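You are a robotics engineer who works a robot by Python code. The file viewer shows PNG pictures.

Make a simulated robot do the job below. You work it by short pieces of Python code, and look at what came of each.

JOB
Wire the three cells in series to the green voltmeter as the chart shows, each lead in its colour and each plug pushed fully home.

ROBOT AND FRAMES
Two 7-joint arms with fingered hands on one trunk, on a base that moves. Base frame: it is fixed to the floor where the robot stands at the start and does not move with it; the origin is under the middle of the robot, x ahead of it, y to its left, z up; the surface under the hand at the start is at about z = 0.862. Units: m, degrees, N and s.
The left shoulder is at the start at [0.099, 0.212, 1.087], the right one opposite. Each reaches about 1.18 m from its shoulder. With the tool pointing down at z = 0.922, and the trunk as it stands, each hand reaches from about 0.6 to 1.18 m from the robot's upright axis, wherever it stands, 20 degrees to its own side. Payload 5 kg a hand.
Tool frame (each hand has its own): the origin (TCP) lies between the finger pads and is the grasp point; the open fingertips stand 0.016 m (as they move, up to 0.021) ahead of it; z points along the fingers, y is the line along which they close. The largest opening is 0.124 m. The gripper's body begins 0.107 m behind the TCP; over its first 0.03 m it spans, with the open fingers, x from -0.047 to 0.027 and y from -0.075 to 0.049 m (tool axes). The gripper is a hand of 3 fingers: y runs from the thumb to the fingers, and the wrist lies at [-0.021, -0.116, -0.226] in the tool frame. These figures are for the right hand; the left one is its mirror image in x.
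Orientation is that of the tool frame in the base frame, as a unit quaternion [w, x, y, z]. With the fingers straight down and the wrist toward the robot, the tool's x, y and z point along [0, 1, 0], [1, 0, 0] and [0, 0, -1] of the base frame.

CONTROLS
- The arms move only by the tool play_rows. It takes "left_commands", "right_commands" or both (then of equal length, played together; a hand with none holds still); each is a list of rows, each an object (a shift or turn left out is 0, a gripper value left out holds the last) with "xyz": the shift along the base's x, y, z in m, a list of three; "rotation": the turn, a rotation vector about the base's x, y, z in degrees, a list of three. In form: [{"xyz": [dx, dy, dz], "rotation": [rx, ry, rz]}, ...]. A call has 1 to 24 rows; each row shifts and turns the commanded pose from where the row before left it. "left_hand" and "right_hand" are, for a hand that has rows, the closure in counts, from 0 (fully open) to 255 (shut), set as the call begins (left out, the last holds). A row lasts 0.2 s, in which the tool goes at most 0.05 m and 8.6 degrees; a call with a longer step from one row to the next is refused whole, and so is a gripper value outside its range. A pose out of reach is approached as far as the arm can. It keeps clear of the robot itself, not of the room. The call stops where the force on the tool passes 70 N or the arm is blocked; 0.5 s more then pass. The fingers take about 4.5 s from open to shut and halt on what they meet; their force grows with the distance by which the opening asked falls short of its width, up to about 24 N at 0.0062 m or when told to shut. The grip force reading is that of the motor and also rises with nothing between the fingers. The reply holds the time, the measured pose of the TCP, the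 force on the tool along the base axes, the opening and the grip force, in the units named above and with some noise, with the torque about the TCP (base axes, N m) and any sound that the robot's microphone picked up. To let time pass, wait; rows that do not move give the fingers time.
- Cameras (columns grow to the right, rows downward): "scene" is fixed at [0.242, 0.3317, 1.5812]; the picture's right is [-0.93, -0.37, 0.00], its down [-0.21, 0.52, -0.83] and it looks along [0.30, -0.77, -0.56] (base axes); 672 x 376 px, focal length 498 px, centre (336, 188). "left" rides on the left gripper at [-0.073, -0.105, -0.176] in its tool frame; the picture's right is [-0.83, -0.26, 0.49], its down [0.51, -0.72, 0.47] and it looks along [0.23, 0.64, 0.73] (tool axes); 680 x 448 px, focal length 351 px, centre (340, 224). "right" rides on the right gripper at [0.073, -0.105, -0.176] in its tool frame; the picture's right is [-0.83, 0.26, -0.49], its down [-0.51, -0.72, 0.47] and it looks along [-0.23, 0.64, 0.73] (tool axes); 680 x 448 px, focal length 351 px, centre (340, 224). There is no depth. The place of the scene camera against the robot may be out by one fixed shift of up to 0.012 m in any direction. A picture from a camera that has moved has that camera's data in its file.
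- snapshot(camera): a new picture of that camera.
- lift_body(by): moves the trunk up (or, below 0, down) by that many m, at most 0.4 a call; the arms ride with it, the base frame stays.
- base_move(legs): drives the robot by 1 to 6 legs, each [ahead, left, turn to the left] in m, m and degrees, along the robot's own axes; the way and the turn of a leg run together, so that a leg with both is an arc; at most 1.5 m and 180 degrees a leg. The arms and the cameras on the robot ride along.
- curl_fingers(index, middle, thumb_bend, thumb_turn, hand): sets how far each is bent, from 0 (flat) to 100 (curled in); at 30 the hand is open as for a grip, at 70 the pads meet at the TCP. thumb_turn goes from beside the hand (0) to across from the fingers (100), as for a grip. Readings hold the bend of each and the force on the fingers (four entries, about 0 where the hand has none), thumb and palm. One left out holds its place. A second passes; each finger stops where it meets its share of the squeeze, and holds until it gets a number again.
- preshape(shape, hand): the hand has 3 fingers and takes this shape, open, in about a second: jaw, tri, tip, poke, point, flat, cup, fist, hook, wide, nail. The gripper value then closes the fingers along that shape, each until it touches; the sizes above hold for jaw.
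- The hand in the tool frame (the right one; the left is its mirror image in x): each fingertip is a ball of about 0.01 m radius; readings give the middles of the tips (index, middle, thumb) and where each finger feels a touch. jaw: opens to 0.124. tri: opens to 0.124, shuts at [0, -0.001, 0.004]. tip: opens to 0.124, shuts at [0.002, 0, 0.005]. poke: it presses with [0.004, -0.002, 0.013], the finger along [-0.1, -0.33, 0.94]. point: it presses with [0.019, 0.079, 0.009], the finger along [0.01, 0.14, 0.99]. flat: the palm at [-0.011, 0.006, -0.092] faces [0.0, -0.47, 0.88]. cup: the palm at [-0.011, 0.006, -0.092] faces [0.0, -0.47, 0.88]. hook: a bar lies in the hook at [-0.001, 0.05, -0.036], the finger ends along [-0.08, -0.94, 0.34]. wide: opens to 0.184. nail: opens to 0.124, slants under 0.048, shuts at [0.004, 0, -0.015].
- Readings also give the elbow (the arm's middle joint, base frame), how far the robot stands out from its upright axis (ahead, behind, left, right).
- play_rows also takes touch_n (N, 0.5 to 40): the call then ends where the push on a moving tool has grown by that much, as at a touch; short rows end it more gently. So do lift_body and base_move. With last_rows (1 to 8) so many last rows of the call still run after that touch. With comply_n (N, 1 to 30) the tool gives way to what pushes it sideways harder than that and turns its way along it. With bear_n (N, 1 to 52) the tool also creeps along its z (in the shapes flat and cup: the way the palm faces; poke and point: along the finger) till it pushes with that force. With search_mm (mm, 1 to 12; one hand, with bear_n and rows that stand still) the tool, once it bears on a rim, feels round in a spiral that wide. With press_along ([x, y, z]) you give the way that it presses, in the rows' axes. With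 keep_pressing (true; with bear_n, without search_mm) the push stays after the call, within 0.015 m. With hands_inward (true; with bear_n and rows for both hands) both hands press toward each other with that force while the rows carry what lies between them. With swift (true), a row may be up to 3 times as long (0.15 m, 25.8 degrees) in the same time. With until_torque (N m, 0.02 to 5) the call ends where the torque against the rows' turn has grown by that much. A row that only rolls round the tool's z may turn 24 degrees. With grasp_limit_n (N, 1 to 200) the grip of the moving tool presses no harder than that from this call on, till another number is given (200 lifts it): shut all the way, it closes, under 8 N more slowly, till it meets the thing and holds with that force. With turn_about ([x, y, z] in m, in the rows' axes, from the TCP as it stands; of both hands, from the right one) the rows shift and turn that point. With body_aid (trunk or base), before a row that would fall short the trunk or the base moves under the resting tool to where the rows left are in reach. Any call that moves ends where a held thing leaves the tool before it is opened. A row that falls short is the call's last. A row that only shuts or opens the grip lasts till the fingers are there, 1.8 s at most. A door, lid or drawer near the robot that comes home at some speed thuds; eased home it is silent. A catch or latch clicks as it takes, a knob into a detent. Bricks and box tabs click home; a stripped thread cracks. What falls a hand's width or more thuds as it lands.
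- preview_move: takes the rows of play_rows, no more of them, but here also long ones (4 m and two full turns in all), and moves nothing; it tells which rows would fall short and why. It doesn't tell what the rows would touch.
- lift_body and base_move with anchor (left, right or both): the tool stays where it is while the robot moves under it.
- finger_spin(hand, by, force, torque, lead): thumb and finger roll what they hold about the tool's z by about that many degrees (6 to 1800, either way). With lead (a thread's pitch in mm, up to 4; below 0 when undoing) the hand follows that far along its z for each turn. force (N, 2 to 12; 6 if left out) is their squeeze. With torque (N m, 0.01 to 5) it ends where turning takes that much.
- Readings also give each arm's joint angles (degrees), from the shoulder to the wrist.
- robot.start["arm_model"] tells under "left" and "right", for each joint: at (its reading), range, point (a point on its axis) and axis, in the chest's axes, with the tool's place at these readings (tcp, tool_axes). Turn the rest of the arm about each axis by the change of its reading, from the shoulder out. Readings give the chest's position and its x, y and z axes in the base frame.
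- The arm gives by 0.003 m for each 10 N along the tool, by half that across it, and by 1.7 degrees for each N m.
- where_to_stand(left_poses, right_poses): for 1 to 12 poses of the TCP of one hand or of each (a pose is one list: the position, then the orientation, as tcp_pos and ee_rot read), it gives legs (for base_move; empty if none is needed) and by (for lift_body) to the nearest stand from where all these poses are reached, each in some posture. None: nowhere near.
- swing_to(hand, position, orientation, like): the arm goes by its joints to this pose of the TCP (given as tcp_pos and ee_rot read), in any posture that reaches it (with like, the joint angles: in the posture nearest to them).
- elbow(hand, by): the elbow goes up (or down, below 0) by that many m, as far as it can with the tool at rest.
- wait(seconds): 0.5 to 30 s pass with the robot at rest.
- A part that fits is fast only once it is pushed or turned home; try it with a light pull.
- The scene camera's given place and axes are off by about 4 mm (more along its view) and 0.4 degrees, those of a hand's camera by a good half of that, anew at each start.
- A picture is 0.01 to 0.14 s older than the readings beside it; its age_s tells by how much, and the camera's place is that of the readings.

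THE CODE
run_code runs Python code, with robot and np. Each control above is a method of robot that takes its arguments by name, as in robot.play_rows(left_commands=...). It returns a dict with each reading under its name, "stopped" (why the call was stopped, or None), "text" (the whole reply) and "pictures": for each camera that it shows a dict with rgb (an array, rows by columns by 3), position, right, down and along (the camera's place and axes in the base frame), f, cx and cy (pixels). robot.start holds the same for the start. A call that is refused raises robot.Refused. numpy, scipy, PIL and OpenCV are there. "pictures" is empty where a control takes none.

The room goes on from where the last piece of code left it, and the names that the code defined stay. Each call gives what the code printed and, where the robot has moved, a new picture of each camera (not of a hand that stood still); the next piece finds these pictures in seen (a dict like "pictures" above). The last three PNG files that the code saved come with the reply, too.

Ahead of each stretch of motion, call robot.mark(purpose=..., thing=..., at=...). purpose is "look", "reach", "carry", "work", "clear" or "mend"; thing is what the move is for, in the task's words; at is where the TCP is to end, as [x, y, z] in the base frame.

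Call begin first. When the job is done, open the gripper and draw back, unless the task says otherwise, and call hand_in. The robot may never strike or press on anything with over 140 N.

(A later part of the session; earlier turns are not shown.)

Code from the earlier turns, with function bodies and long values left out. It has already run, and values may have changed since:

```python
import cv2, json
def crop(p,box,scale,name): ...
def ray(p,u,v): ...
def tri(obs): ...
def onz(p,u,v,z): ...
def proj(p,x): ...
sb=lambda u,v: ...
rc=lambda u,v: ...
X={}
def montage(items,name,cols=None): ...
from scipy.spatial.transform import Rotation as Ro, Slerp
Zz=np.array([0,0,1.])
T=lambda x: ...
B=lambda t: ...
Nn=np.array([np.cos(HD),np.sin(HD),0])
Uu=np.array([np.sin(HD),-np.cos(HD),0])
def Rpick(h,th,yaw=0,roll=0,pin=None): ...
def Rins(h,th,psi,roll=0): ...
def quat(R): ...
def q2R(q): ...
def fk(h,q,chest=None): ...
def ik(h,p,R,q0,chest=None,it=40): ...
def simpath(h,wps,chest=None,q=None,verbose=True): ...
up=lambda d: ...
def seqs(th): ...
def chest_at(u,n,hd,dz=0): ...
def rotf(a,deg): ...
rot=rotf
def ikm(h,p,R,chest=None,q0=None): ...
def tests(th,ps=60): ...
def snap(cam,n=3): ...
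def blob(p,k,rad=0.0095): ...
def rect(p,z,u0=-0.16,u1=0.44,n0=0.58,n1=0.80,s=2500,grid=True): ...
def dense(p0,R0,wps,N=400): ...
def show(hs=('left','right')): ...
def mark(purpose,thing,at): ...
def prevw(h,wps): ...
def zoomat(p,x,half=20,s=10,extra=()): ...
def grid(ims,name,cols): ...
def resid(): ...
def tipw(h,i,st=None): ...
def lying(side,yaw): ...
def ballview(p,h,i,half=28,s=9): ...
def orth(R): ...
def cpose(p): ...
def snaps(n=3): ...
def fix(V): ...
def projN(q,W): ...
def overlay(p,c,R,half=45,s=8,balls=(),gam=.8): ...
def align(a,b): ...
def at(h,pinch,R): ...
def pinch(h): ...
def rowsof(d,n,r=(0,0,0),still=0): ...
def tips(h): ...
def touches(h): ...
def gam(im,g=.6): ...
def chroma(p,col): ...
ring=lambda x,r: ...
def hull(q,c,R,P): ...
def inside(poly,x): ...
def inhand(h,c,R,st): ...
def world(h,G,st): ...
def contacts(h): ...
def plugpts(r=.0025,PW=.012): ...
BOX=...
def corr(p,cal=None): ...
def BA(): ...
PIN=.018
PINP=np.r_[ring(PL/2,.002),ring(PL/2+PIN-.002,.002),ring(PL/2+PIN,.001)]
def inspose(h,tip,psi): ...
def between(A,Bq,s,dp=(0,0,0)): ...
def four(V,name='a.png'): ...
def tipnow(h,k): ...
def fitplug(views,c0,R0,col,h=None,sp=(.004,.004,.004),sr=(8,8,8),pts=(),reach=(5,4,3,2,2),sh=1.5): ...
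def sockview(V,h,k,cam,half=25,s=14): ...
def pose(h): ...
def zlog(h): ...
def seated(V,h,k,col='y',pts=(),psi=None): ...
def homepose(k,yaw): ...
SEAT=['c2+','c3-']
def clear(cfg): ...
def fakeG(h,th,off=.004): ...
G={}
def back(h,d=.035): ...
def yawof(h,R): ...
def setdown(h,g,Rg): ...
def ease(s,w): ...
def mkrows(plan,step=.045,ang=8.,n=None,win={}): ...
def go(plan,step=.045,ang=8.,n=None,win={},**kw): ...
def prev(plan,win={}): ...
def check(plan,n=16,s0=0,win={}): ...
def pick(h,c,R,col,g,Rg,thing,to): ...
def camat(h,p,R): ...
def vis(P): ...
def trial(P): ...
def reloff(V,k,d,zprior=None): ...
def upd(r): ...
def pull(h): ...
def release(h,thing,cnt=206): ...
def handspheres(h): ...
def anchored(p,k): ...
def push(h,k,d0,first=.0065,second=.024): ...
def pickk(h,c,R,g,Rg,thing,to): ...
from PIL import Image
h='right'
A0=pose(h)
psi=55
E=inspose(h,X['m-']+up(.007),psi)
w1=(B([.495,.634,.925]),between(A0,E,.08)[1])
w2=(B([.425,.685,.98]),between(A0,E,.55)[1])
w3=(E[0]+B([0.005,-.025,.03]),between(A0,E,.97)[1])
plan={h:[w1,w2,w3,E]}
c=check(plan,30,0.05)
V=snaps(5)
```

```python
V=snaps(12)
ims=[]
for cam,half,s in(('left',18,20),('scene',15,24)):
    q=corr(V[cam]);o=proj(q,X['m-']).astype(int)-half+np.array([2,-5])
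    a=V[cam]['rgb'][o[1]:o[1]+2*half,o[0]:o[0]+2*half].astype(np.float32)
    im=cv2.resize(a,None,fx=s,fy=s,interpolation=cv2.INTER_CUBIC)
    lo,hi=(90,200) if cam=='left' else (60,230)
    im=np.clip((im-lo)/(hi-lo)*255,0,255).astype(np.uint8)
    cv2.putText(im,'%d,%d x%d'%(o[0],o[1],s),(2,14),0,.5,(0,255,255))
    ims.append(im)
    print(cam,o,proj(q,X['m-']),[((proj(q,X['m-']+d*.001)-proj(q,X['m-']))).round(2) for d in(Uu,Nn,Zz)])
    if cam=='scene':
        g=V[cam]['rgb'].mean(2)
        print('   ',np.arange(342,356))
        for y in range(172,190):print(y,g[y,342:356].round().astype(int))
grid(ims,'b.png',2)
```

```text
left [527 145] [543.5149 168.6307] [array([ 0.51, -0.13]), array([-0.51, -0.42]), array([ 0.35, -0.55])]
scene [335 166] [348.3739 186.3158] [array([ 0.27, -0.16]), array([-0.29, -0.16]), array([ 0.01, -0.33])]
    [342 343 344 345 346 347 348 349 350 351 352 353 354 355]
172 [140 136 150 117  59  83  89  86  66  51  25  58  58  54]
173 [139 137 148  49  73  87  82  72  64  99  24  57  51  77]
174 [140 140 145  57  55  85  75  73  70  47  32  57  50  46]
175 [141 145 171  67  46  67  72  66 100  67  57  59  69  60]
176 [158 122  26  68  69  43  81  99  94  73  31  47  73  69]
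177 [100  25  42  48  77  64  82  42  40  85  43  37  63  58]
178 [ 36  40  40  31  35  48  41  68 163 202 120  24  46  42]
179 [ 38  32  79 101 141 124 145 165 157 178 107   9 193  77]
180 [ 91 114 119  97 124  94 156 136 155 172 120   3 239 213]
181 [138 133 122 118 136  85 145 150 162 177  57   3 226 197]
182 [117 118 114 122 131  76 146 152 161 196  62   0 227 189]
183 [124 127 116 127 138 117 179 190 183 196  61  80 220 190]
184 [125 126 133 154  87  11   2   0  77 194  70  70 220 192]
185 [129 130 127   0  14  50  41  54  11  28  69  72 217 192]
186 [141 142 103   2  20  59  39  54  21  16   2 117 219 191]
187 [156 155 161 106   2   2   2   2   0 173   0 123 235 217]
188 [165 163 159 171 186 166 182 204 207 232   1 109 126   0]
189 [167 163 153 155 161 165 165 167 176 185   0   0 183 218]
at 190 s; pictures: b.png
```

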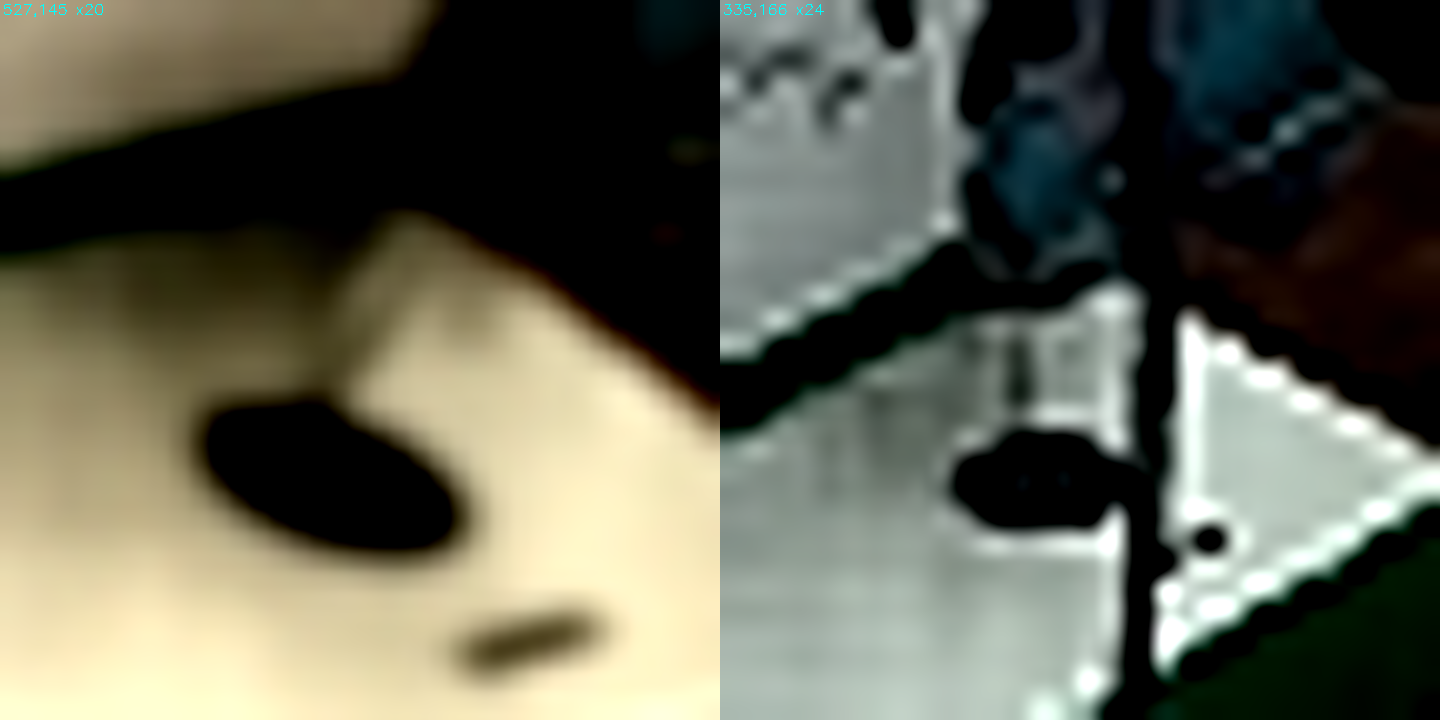

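```python
ims=[]
for cam,s in(('right',8),('left',12),('scene',16)):
    for k in('m+','meter top fl','meter top fr','meter top br','meter fr'):
        ims.append(zoomat(V[cam],X[k],192//s,s))
grid(ims,'b.png',5)
st=V['right']['st'];print([k for k in st if 'right' in k])
p,R=st['right_tcp_pos'],q2R(st['right_ee_rot'])
tips=np.array([[0.0027, 0.0134, 0.0065],[0.0, -0.0128, 0.0039]])
balls=[(p+R@t,.01) for t in tips]
grid([overlay(V[c],*world(h,G[h],V[c]['st']),hf,s,balls=balls,gam=.55) for c,hf,s in(('left',30,12),('scene',20,18),('right',40,9))],'d.png',3)
```

```text
['right_tcp_pos', 'right_ee_rot', 'right_contact_force', 'right_moment', 'right_grip_width', 'right_finger_force', 'right_shape', 'right_bend', 'right_finger forces', 'right_fingertips', 'right_joint angles', 'right_elbow', "right joints allow a turn about the tool's z of", 'right_touch']
at 190 s; pictures: b.png
```

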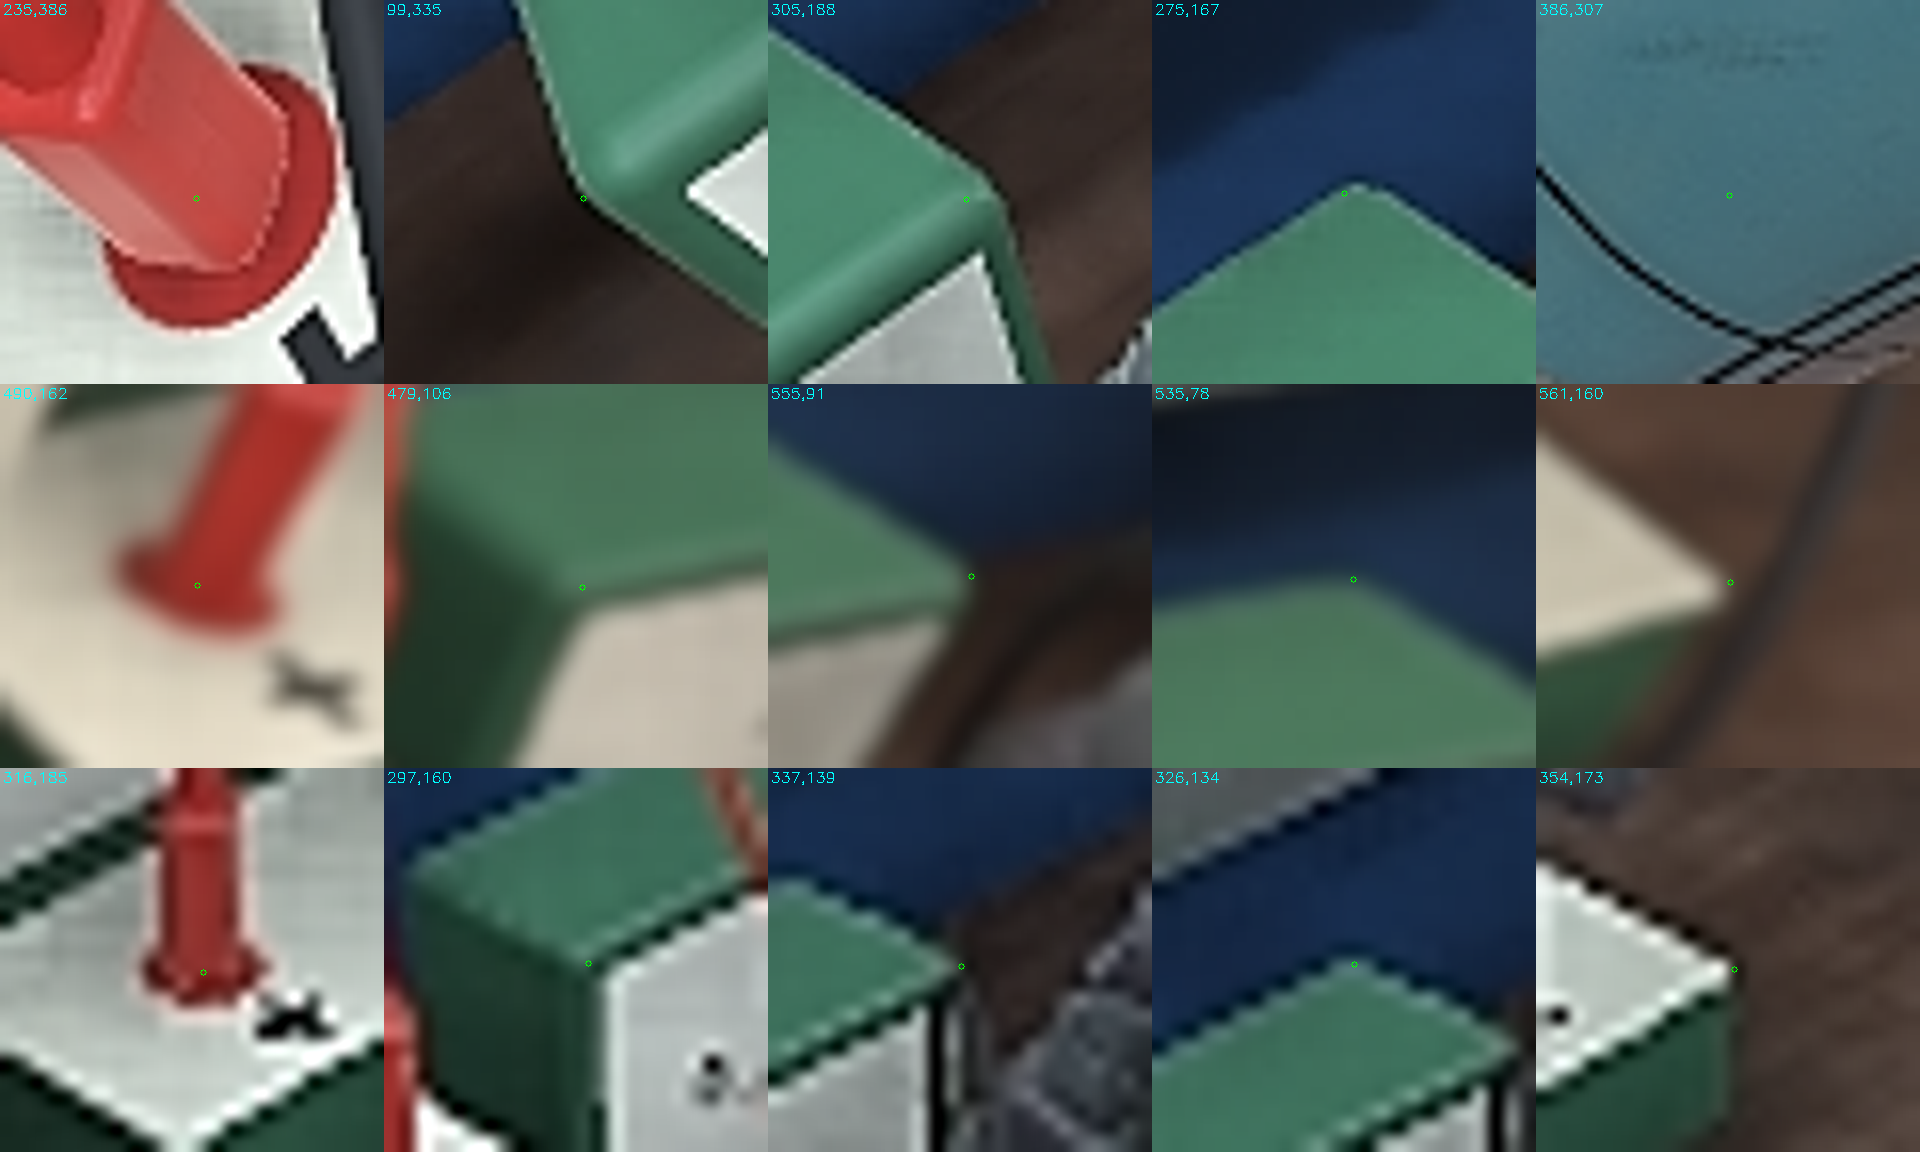

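```python
x=reloff(V,'m-',{'left':(-2.7,-.3,.5),'scene':(-1.1,0,.35),'right':(-3.0,.3,1.1)},(0,.002))
c,Rg=world(h,G[h],V['right']['st'])
b2=[(b+B(x),r_) for b,r_ in balls]
grid([overlay(V[cam],c+B(x),Rg,hf,s,balls=b2,gam=.6) for cam,hf,s in(('left',30,10),('scene',20,15),('right',40,7))],'d.png',3)
ims=[]
for cam,half,s in(('left',18,20),('scene',15,24)):
    old=np.array(Image.open(cam+'.png').resize((V[cam]['rgb'].shape[1],V[cam]['rgb'].shape[0]),Image.LANCZOS)).astype(np.float32)
    q=corr(V[cam]);o=proj(q,X['m-']).astype(int)-half+np.array([2,-5])
    a=((V[cam]['rgb']+10.)/(old+10))[o[1]:o[1]+2*half,o[0]:o[0]+2*half].astype(np.float32)
    im=cv2.resize(a,None,fx=s,fy=s,interpolation=cv2.INTER_CUBIC)
    im=np.clip((im-.4)/.75*255,0,255).astype(np.uint8)
    uv=(hull(q,c+B(x),Rg,PINP)[0]-o)*s;cv2.polylines(im,[uv.round().astype(np.int32)],True,(0,255,0),1)
    cv2.circle(im,tuple(((proj(q,X['m-'])-o)*s).astype(int).tolist()),4,(255,0,0),1)
    ims.append(im)
grid(ims,'c.png',2)
```

```text
offset [-0.0016  0.0025 -0.001 ] [ 0.6  0.  -0.1  0.5 -0.6 -0.4 -0.5]
at 190 s; pictures: d.png, c.png
```

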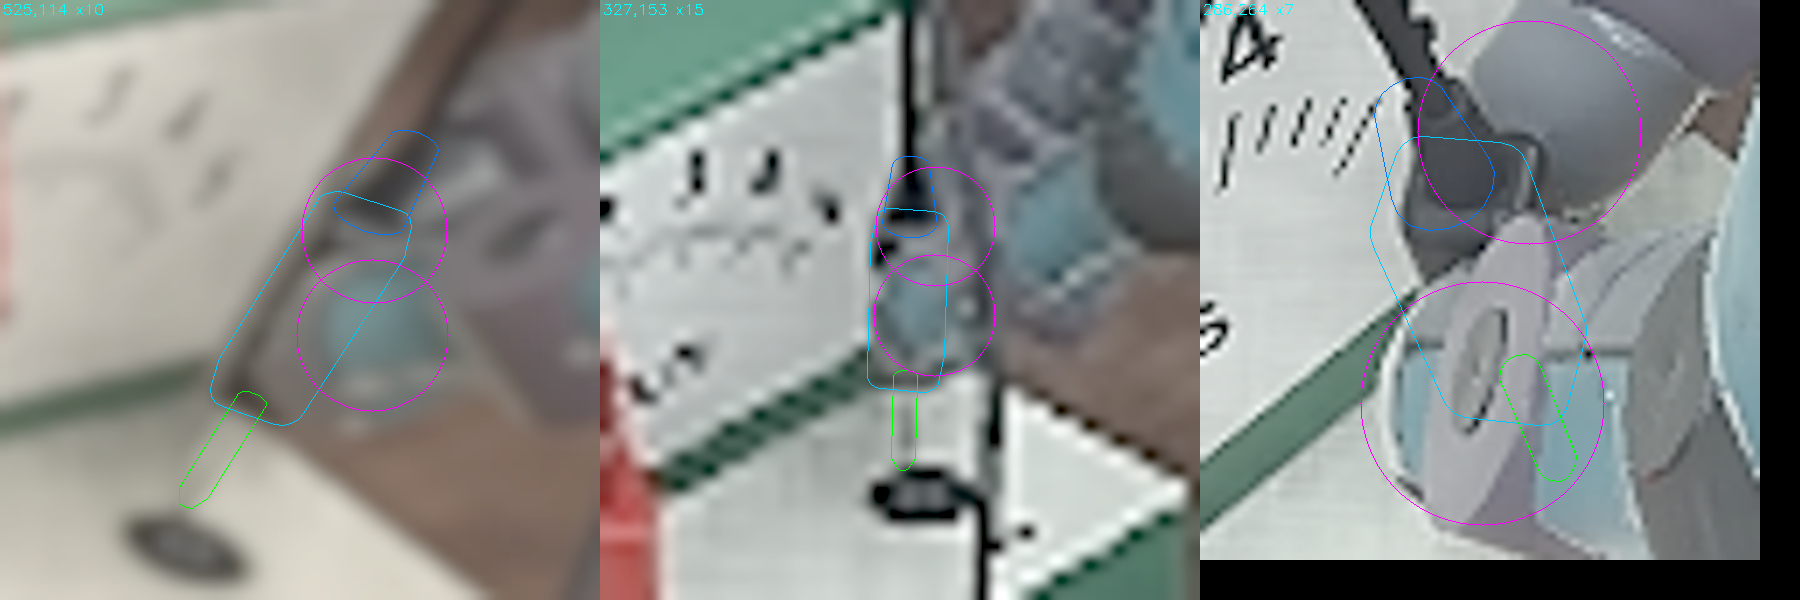

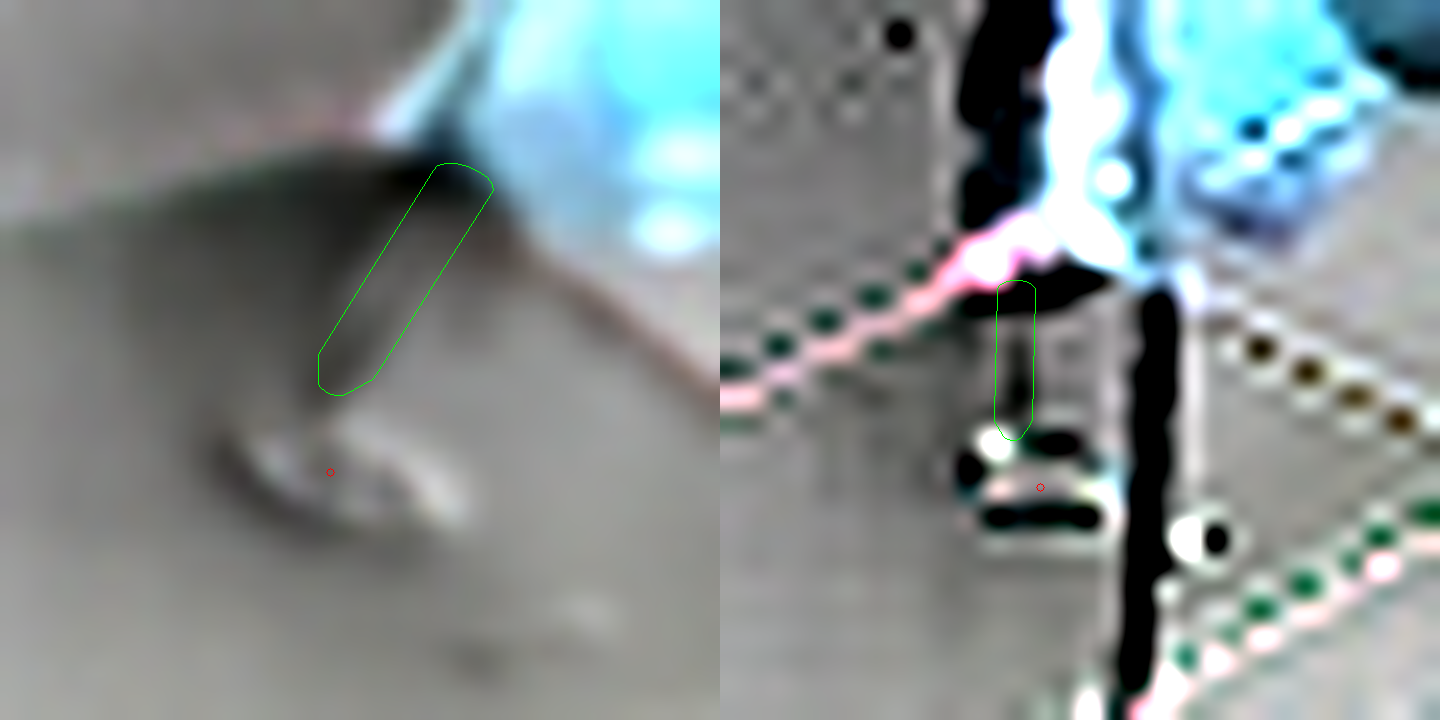

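```python
mark('work','black lead plug into the voltmeter minus socket',pose(h)[0]+B([.0023,-.0031,-.026]))
upd(robot.play_rows(right_commands=rowsof(B([.0023,-.0031,-.003]),2,still=1)));zlog(h);tipnow(h,'m-')
V=snaps(10)
def pinview(V,dx):
    ims=[]
    for cam,half,s in(('left',18,20),('scene',15,24)):
        q=corr(V[cam]);o=proj(q,X['m-']).astype(int)-half+np.array([2,-5])
        a=V[cam]['rgb'][o[1]:o[1]+2*half,o[0]:o[0]+2*half].astype(np.float32)
        im=cv2.resize(a,None,fx=s,fy=s,interpolation=cv2.INTER_CUBIC)
        lo,hi=(20,190) if cam=='left' else (0,220)
        im=np.clip((im-lo)/(hi-lo)*255,0,255).astype(np.uint8)
        for z in (0,.005,.01,.015,.02):cv2.circle(im,tuple(((proj(q,X['m-']+up(z))-o)*s).astype(int).tolist()),2,(255,0,0),1)
        cv2.putText(im,'%d,%d x%d'%(o[0],o[1],s),(2,14),0,.5,(0,255,255));ims.append(im)
    grid(ims,'b.png',2)
pinview(V,0)
```

```text
z 0.9376 [0.3625 0.7822] F [-0.1 -0.3  0.7] [8.4, 0.0, 0.0, 0.0, 8.4, 0.0] [[0.0028, 0.0073, 0.0049], None, [0.0017, -0.0054, 0.004]] None []
right tip - socket [ 0.0009 -0.0028  0.0038] axis [ 0.0011  0.0041 -1.    ]
at 191 s; pictures: scene, right, b.png
```

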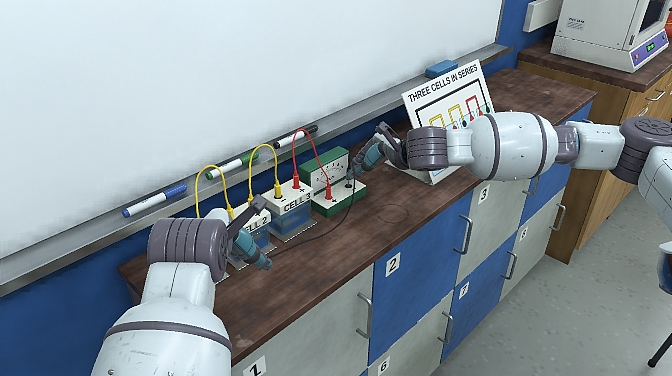

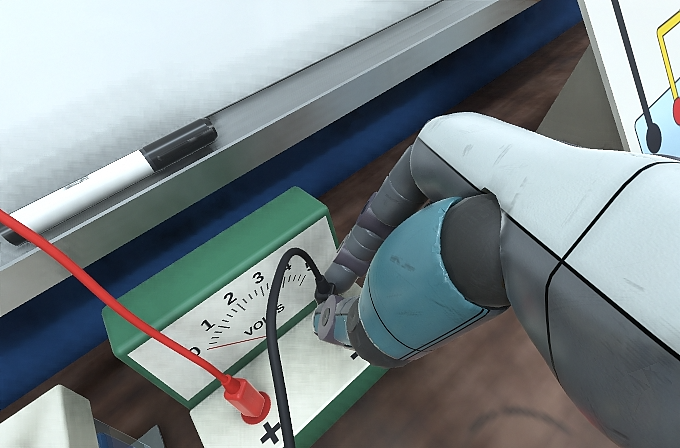

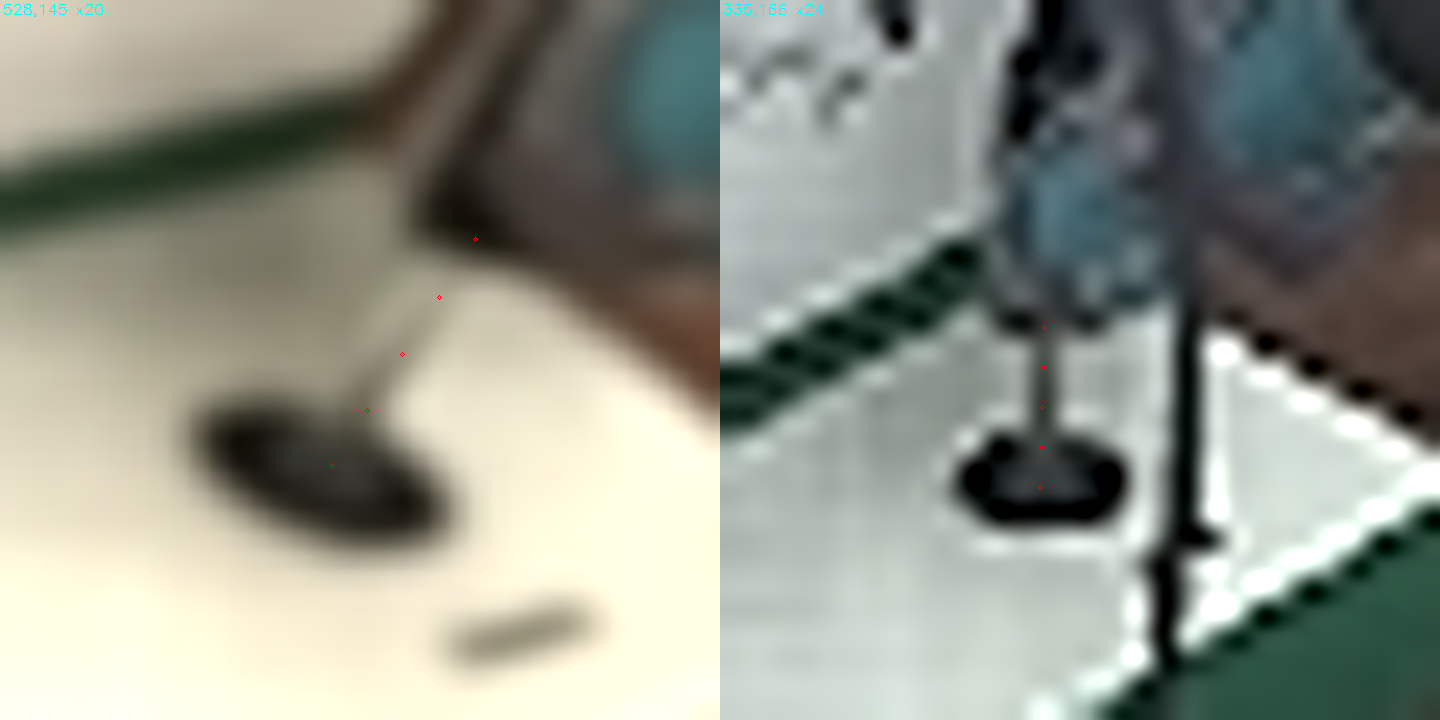

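```python
push(h,'m-',(.0005,-.0003),first=.0075,second=.024)
V=snaps(4)
grid([zoomat(V['left'],X['m-']+B([-.02,0,.03]),60,6),zoomat(V['scene'],X['m-']+B([-.02,0,.03]),36,10)],'c.png',2)
```

```text
z 0.9310 [0.3637 0.7821] F [-0.7  0.3  0.9] [8.5, 0.0, 0.1, 0.0, 8.4, 0.0] [[0.0032, 0.0069, 0.0047], None, [0.0013, -0.0048, 0.0035]] None []
right tip - socket [ 0.0021 -0.0029 -0.0028] axis [ 0.      0.0036 -1.    ]
 z 0.9151 [0.364  0.7814] F [ 1.3  2.6 15.6] [27.6, 0.0, 0.1, 0.0, 25.3, 0.1] [[0.0043, 0.0077, 0.0051], None, [0.003, -0.0049, 0.0038]] None ['heard: snap']
right tip - socket [ 0.0023 -0.0032 -0.0186] axis [-0.0022  0.0114 -0.9999]
at 194 s; pictures: scene, right, c.png
```

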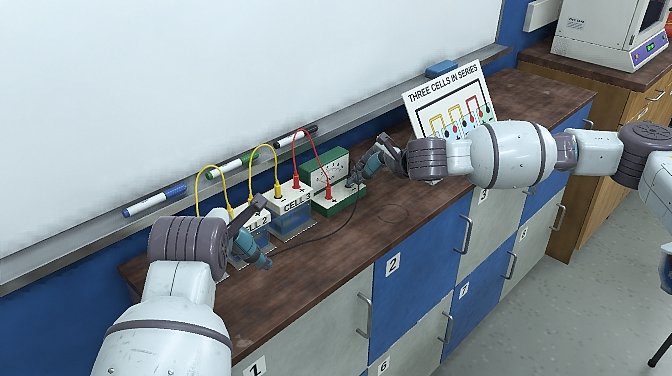

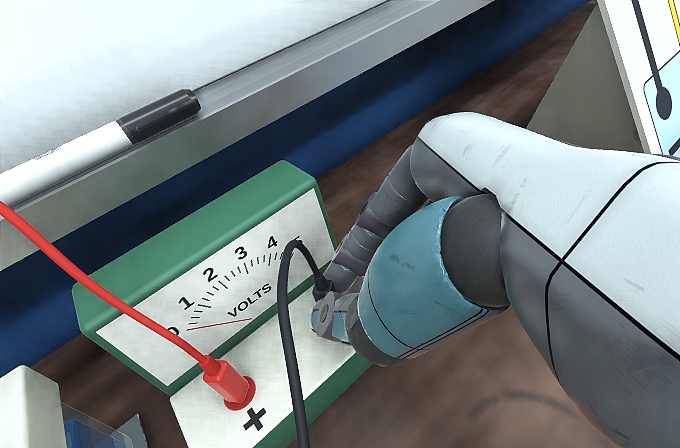

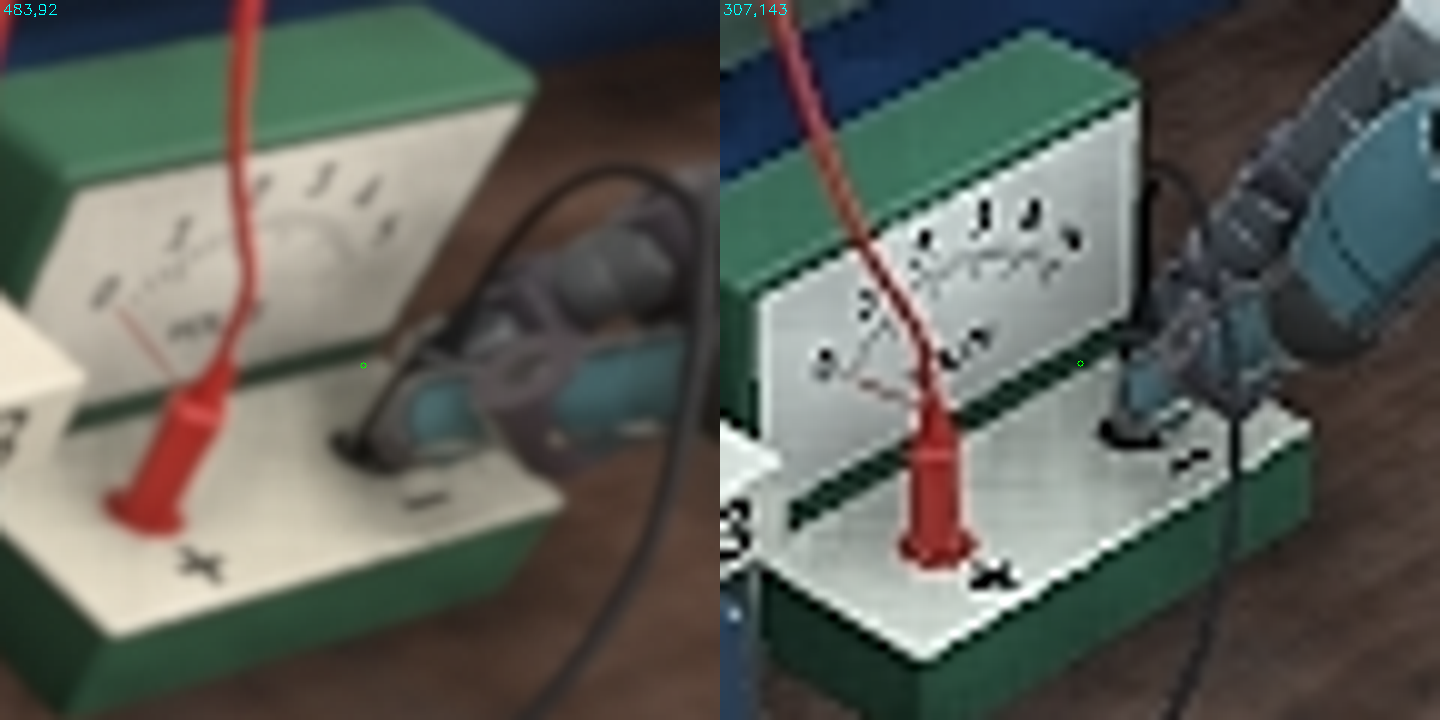

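```python
pull(h)
V=snaps(6)
crop(V['right'],(140,190,360,400),5,'a.png')
grid([zoomat(V['left'],X['m-']+B([-.02,0,.03]),60,6),zoomat(V['scene'],X['m-']+B([-.02,0,.03]),36,10)],'c.png',2)
```

```text
z 0.9188 [0.3625 0.7837] F [-1.2 -0.4 -6.1] [23.3, 0.1, 0.0, 0.1, 24.8, 0.1] [[0.0043, 0.0079, 0.0051], None, [0.0009, -0.0042, 0.0053]] None []
at 196 s; pictures: scene, right, a.png, c.png
```

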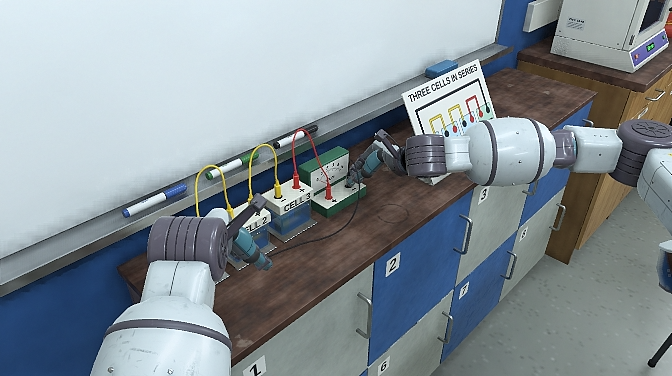

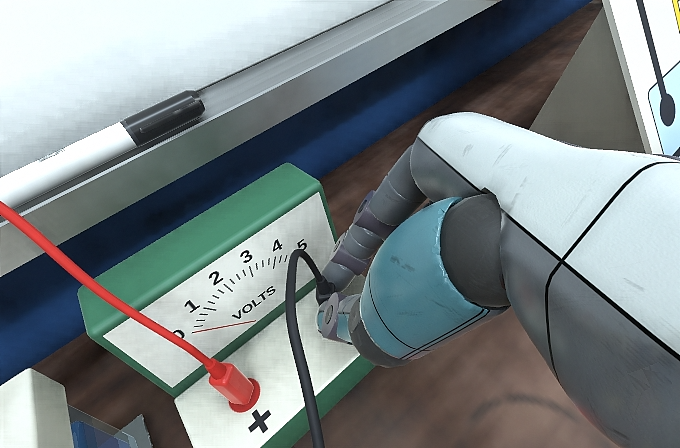

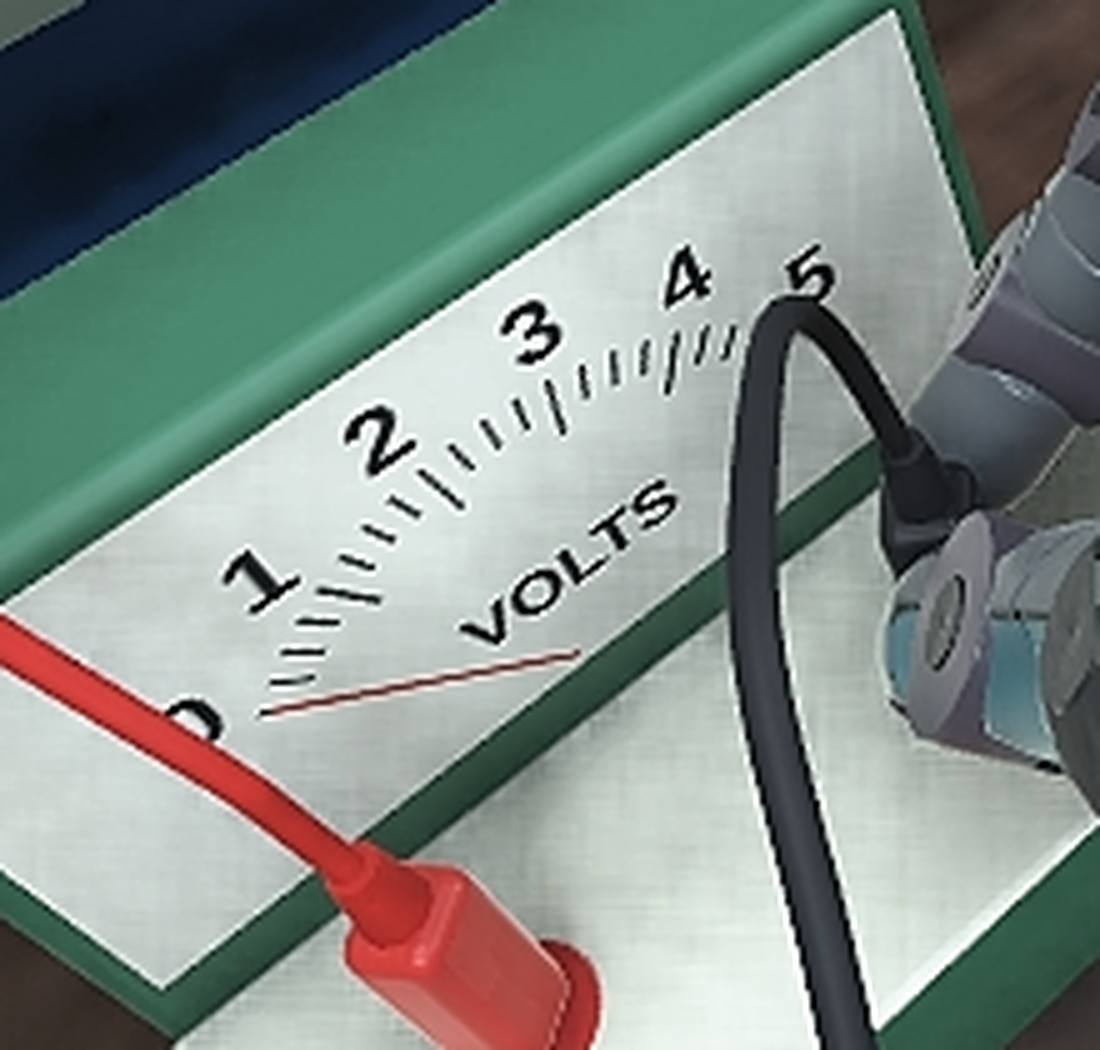

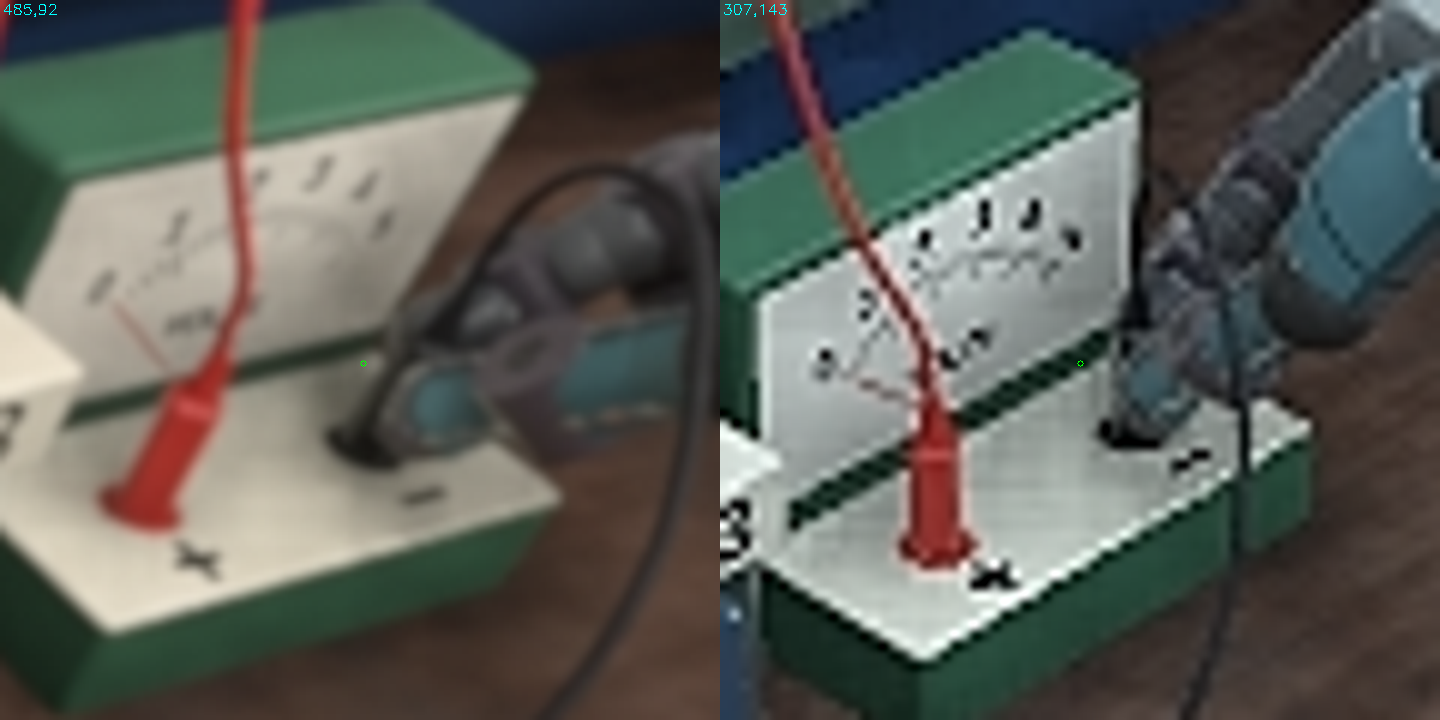

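```python
h='right'
pr,Rr=pose('right');pl,Rl=pose('left')
b1=back(h,.05)
Er=(B([.42,.60,1.06]),rot(Zz,20)@Rr)
El=(pl+B([0.0,-.11,.02]),Rl)
plan={'right':[b1,Er],'left':[El]}
c=check(plan,16,.05)
print(c)
if c[0]>=.006 and prev(plan):
    mark('clear','black lead plug in the voltmeter minus socket',Er[0])
    upd(robot.play_rows(right_commands=rowsof(up(-.002),1,still=1),right_hand=208));show([h]);G[h]=None
    if 'm-' not in SEAT:SEAT.append('m-')
    V=snaps(3)
    crop(V['right'],(220,200,440,420),4,'a.png')
```

```text
ik err 0.000 {'left': [113, 54, -58, 117, 83, -64, 61], 'right': [132, 85, -79, 123, 64, -60, 100]} max span 0.460
[(0.0, 'r.pin', 'pin-meter', 0.05), (0.016, 'r.idx', 'dial', 0.05), (0.019, 'r.pin', 'pin-table', 0.05), (0.02, 'r.th', 'meter', 0.05), (0.032, 'r.pin', 'pin-dial', 0.05), (0.045, 'r.th', 'm+plug', 0.05), (0.05, 'r.th', 'm+cord', 0.05)] (0.323, 'l.idx', 'r.cam', 0.05)
(0.0, 0.323)
at 196 s; pictures: none, as the robot has not moved
```

```python
Gk=G[h];G[h]=None
c=check(plan,16,.05)
if c[0]>=.006 and prev(plan):
    mark('clear','black lead plug in the voltmeter minus socket',Er[0])
    upd(robot.play_rows(right_commands=rowsof(up(-.002),1,still=1),right_hand=208));show([h])
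    if 'm-' not in SEAT:SEAT.append('m-')
    V=snaps(3)
    crop(V['right'],(220,200,440,420),4,'a.png')
    crop(V['left'],(440,60,680,300),4,'c.png')
```

```text
ik err 0.000 {'left': [113, 54, -58, 117, 83, -64, 61], 'right': [132, 85, -79, 123, 64, -60, 100]} max span 0.460
[(0.016, 'r.idx', 'dial', 0.05), (0.02, 'r.th', 'meter', 0.05), (0.045, 'r.th', 'm+plug', 0.05), (0.05, 'r.th', 'm+cord', 0.05), (0.059, 'r.th', 'table', 0.05), (0.069, 'r.mid', 'chart7', 0.41), (0.069, 'r.mid', 'chart8', 0.47)] (0.323, 'l.idx', 'r.cam', 0.05)
every row is in reach
t 196.6 stopped: None
right tcp [0.3632 0.7827 0.9201] F [-0.2 -0.1 -0.1] w 0.011 gf 0.0 [0.4, 0.0, 0.1, 0.0, 0.3, 0.0] 
  tips [[0.0056, 0.0155, 0.0063], [-0.0133, -0.0032, -0.0712], [-0.0005, -0.0133, 0.0032]] q [124.5, 60.2, -90.1, 103.6, 36.4, -66.8, 130.8] elbow [0.67 0.26 1.08]
['right_touch: [[0.0044, 0.0073, 0.0048], -, -]', "right joints allow a turn about the tool's z of: [80.0, -360.0]"]
at 197 s; pictures: scene, right, a.png, c.png
```

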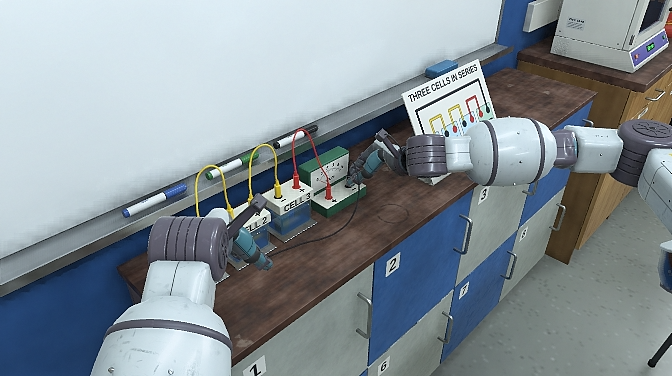

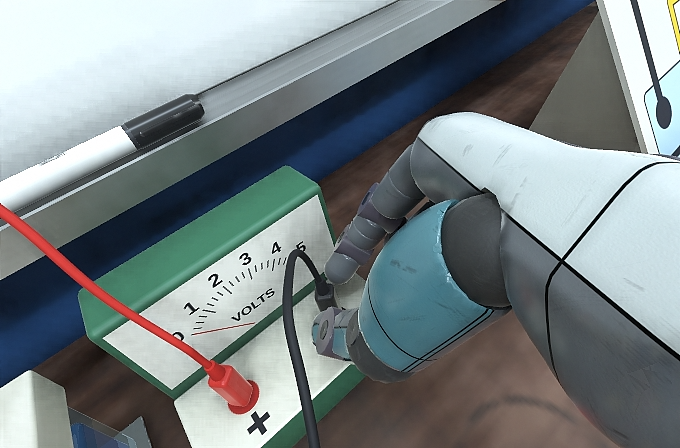

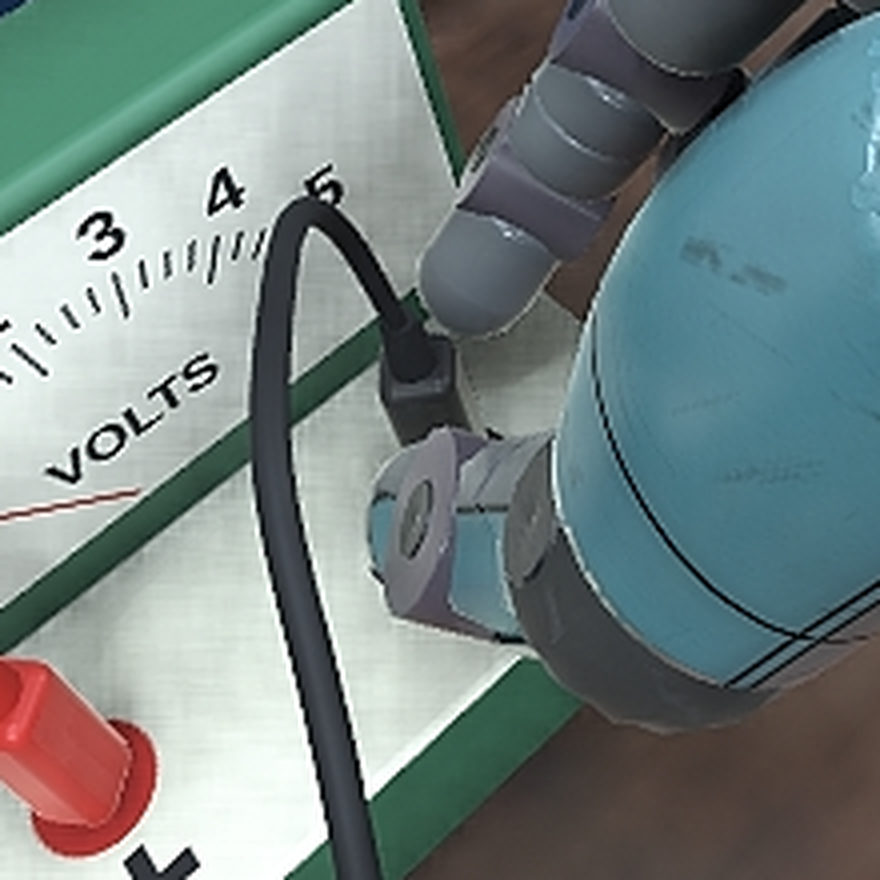

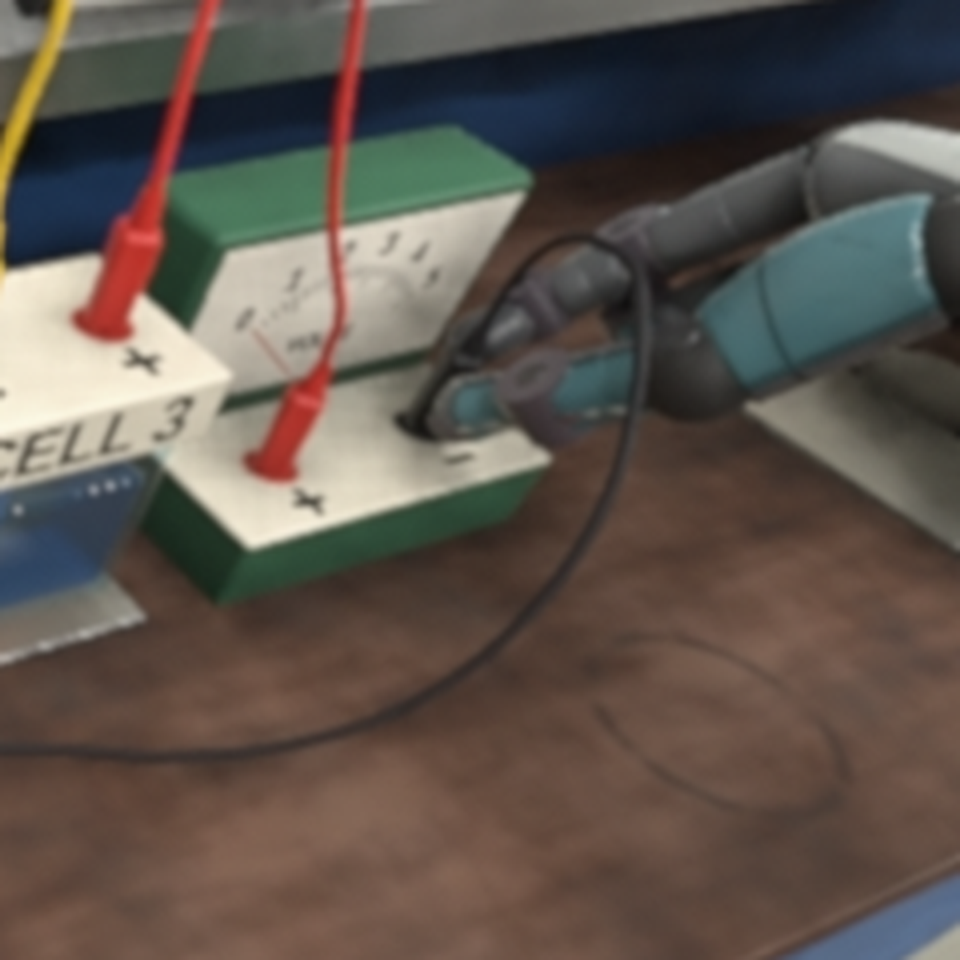

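```python
rows=mkrows({'right':[(b1[0]+B([.004,0,0]),b1[1]),Er],'left':[El]},.025,8.,None,{})
N=len(rows['right_commands']);cum=np.linalg.norm(np.cumsum([r_['xyz'] for r_ in rows['right_commands']],0),axis=1);k=int(np.argmax(cum>.06))+1;print(N,k,cum.round(3))
mark('clear','the wired cells and voltmeter',Er[0])
r=upd(robot.play_rows(**{a:b[:k] for a,b in rows.items()}))
if not r['stopped']:
    r=upd(robot.play_rows(**{a:b[k:] for a,b in rows.items()},left_hand=110,right_hand=110))
show(('left','right'))
V=snaps(8)
crop(V['scene'],(140,100,400,290),5,'a.png')
crop(V['left'],(0,0,680,448),2,'b.png')
```

```text
13 4 [0.013 0.027 0.043 0.061 0.082 0.105 0.129 0.153 0.175 0.194 0.21  0.224 0.237]
t 201.2 stopped: None
left tcp [-0.0332  0.5307  1.024 ] F [-0.9  0.1 -0.8] w 0.0695 gf 0.0 [0.0, 0.0, 0.0, 0.0, 0.0, 0.0] 
  tips [[-0.0006, 0.0444, 0.0049], [0.0137, -0.0042, -0.0568], [-0.0001, -0.0458, 0.0042]] q [111.1, 53.5, -57.2, 117.3, 82.5, -64.3, 60.8] elbow [-0.51  0.18  1.03]
right tcp [0.4222 0.5991 1.0588] F [ 0.4  0.4 -0.6] w 0.0676 gf 0.1 [0.0, 0.1, 0.0, 0.0, 0.0, 0.1] 
  tips [[-0.0005, 0.0448, 0.0051], [-0.0133, -0.0043, -0.0574], [0.0, -0.0461, 0.0037]] q [130.5, 84.9, -78.6, 122.7, 63.5, -59.9, 99.7] elbow [0.77 0.07 1.1 ]
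["left joints allow a turn about the tool's z of: [210.0, -160.0]", "right joints allow a turn about the tool's z of: [100.0, -40.0]"]
at 201 s; pictures: scene, right, left, a.png, b.png
```

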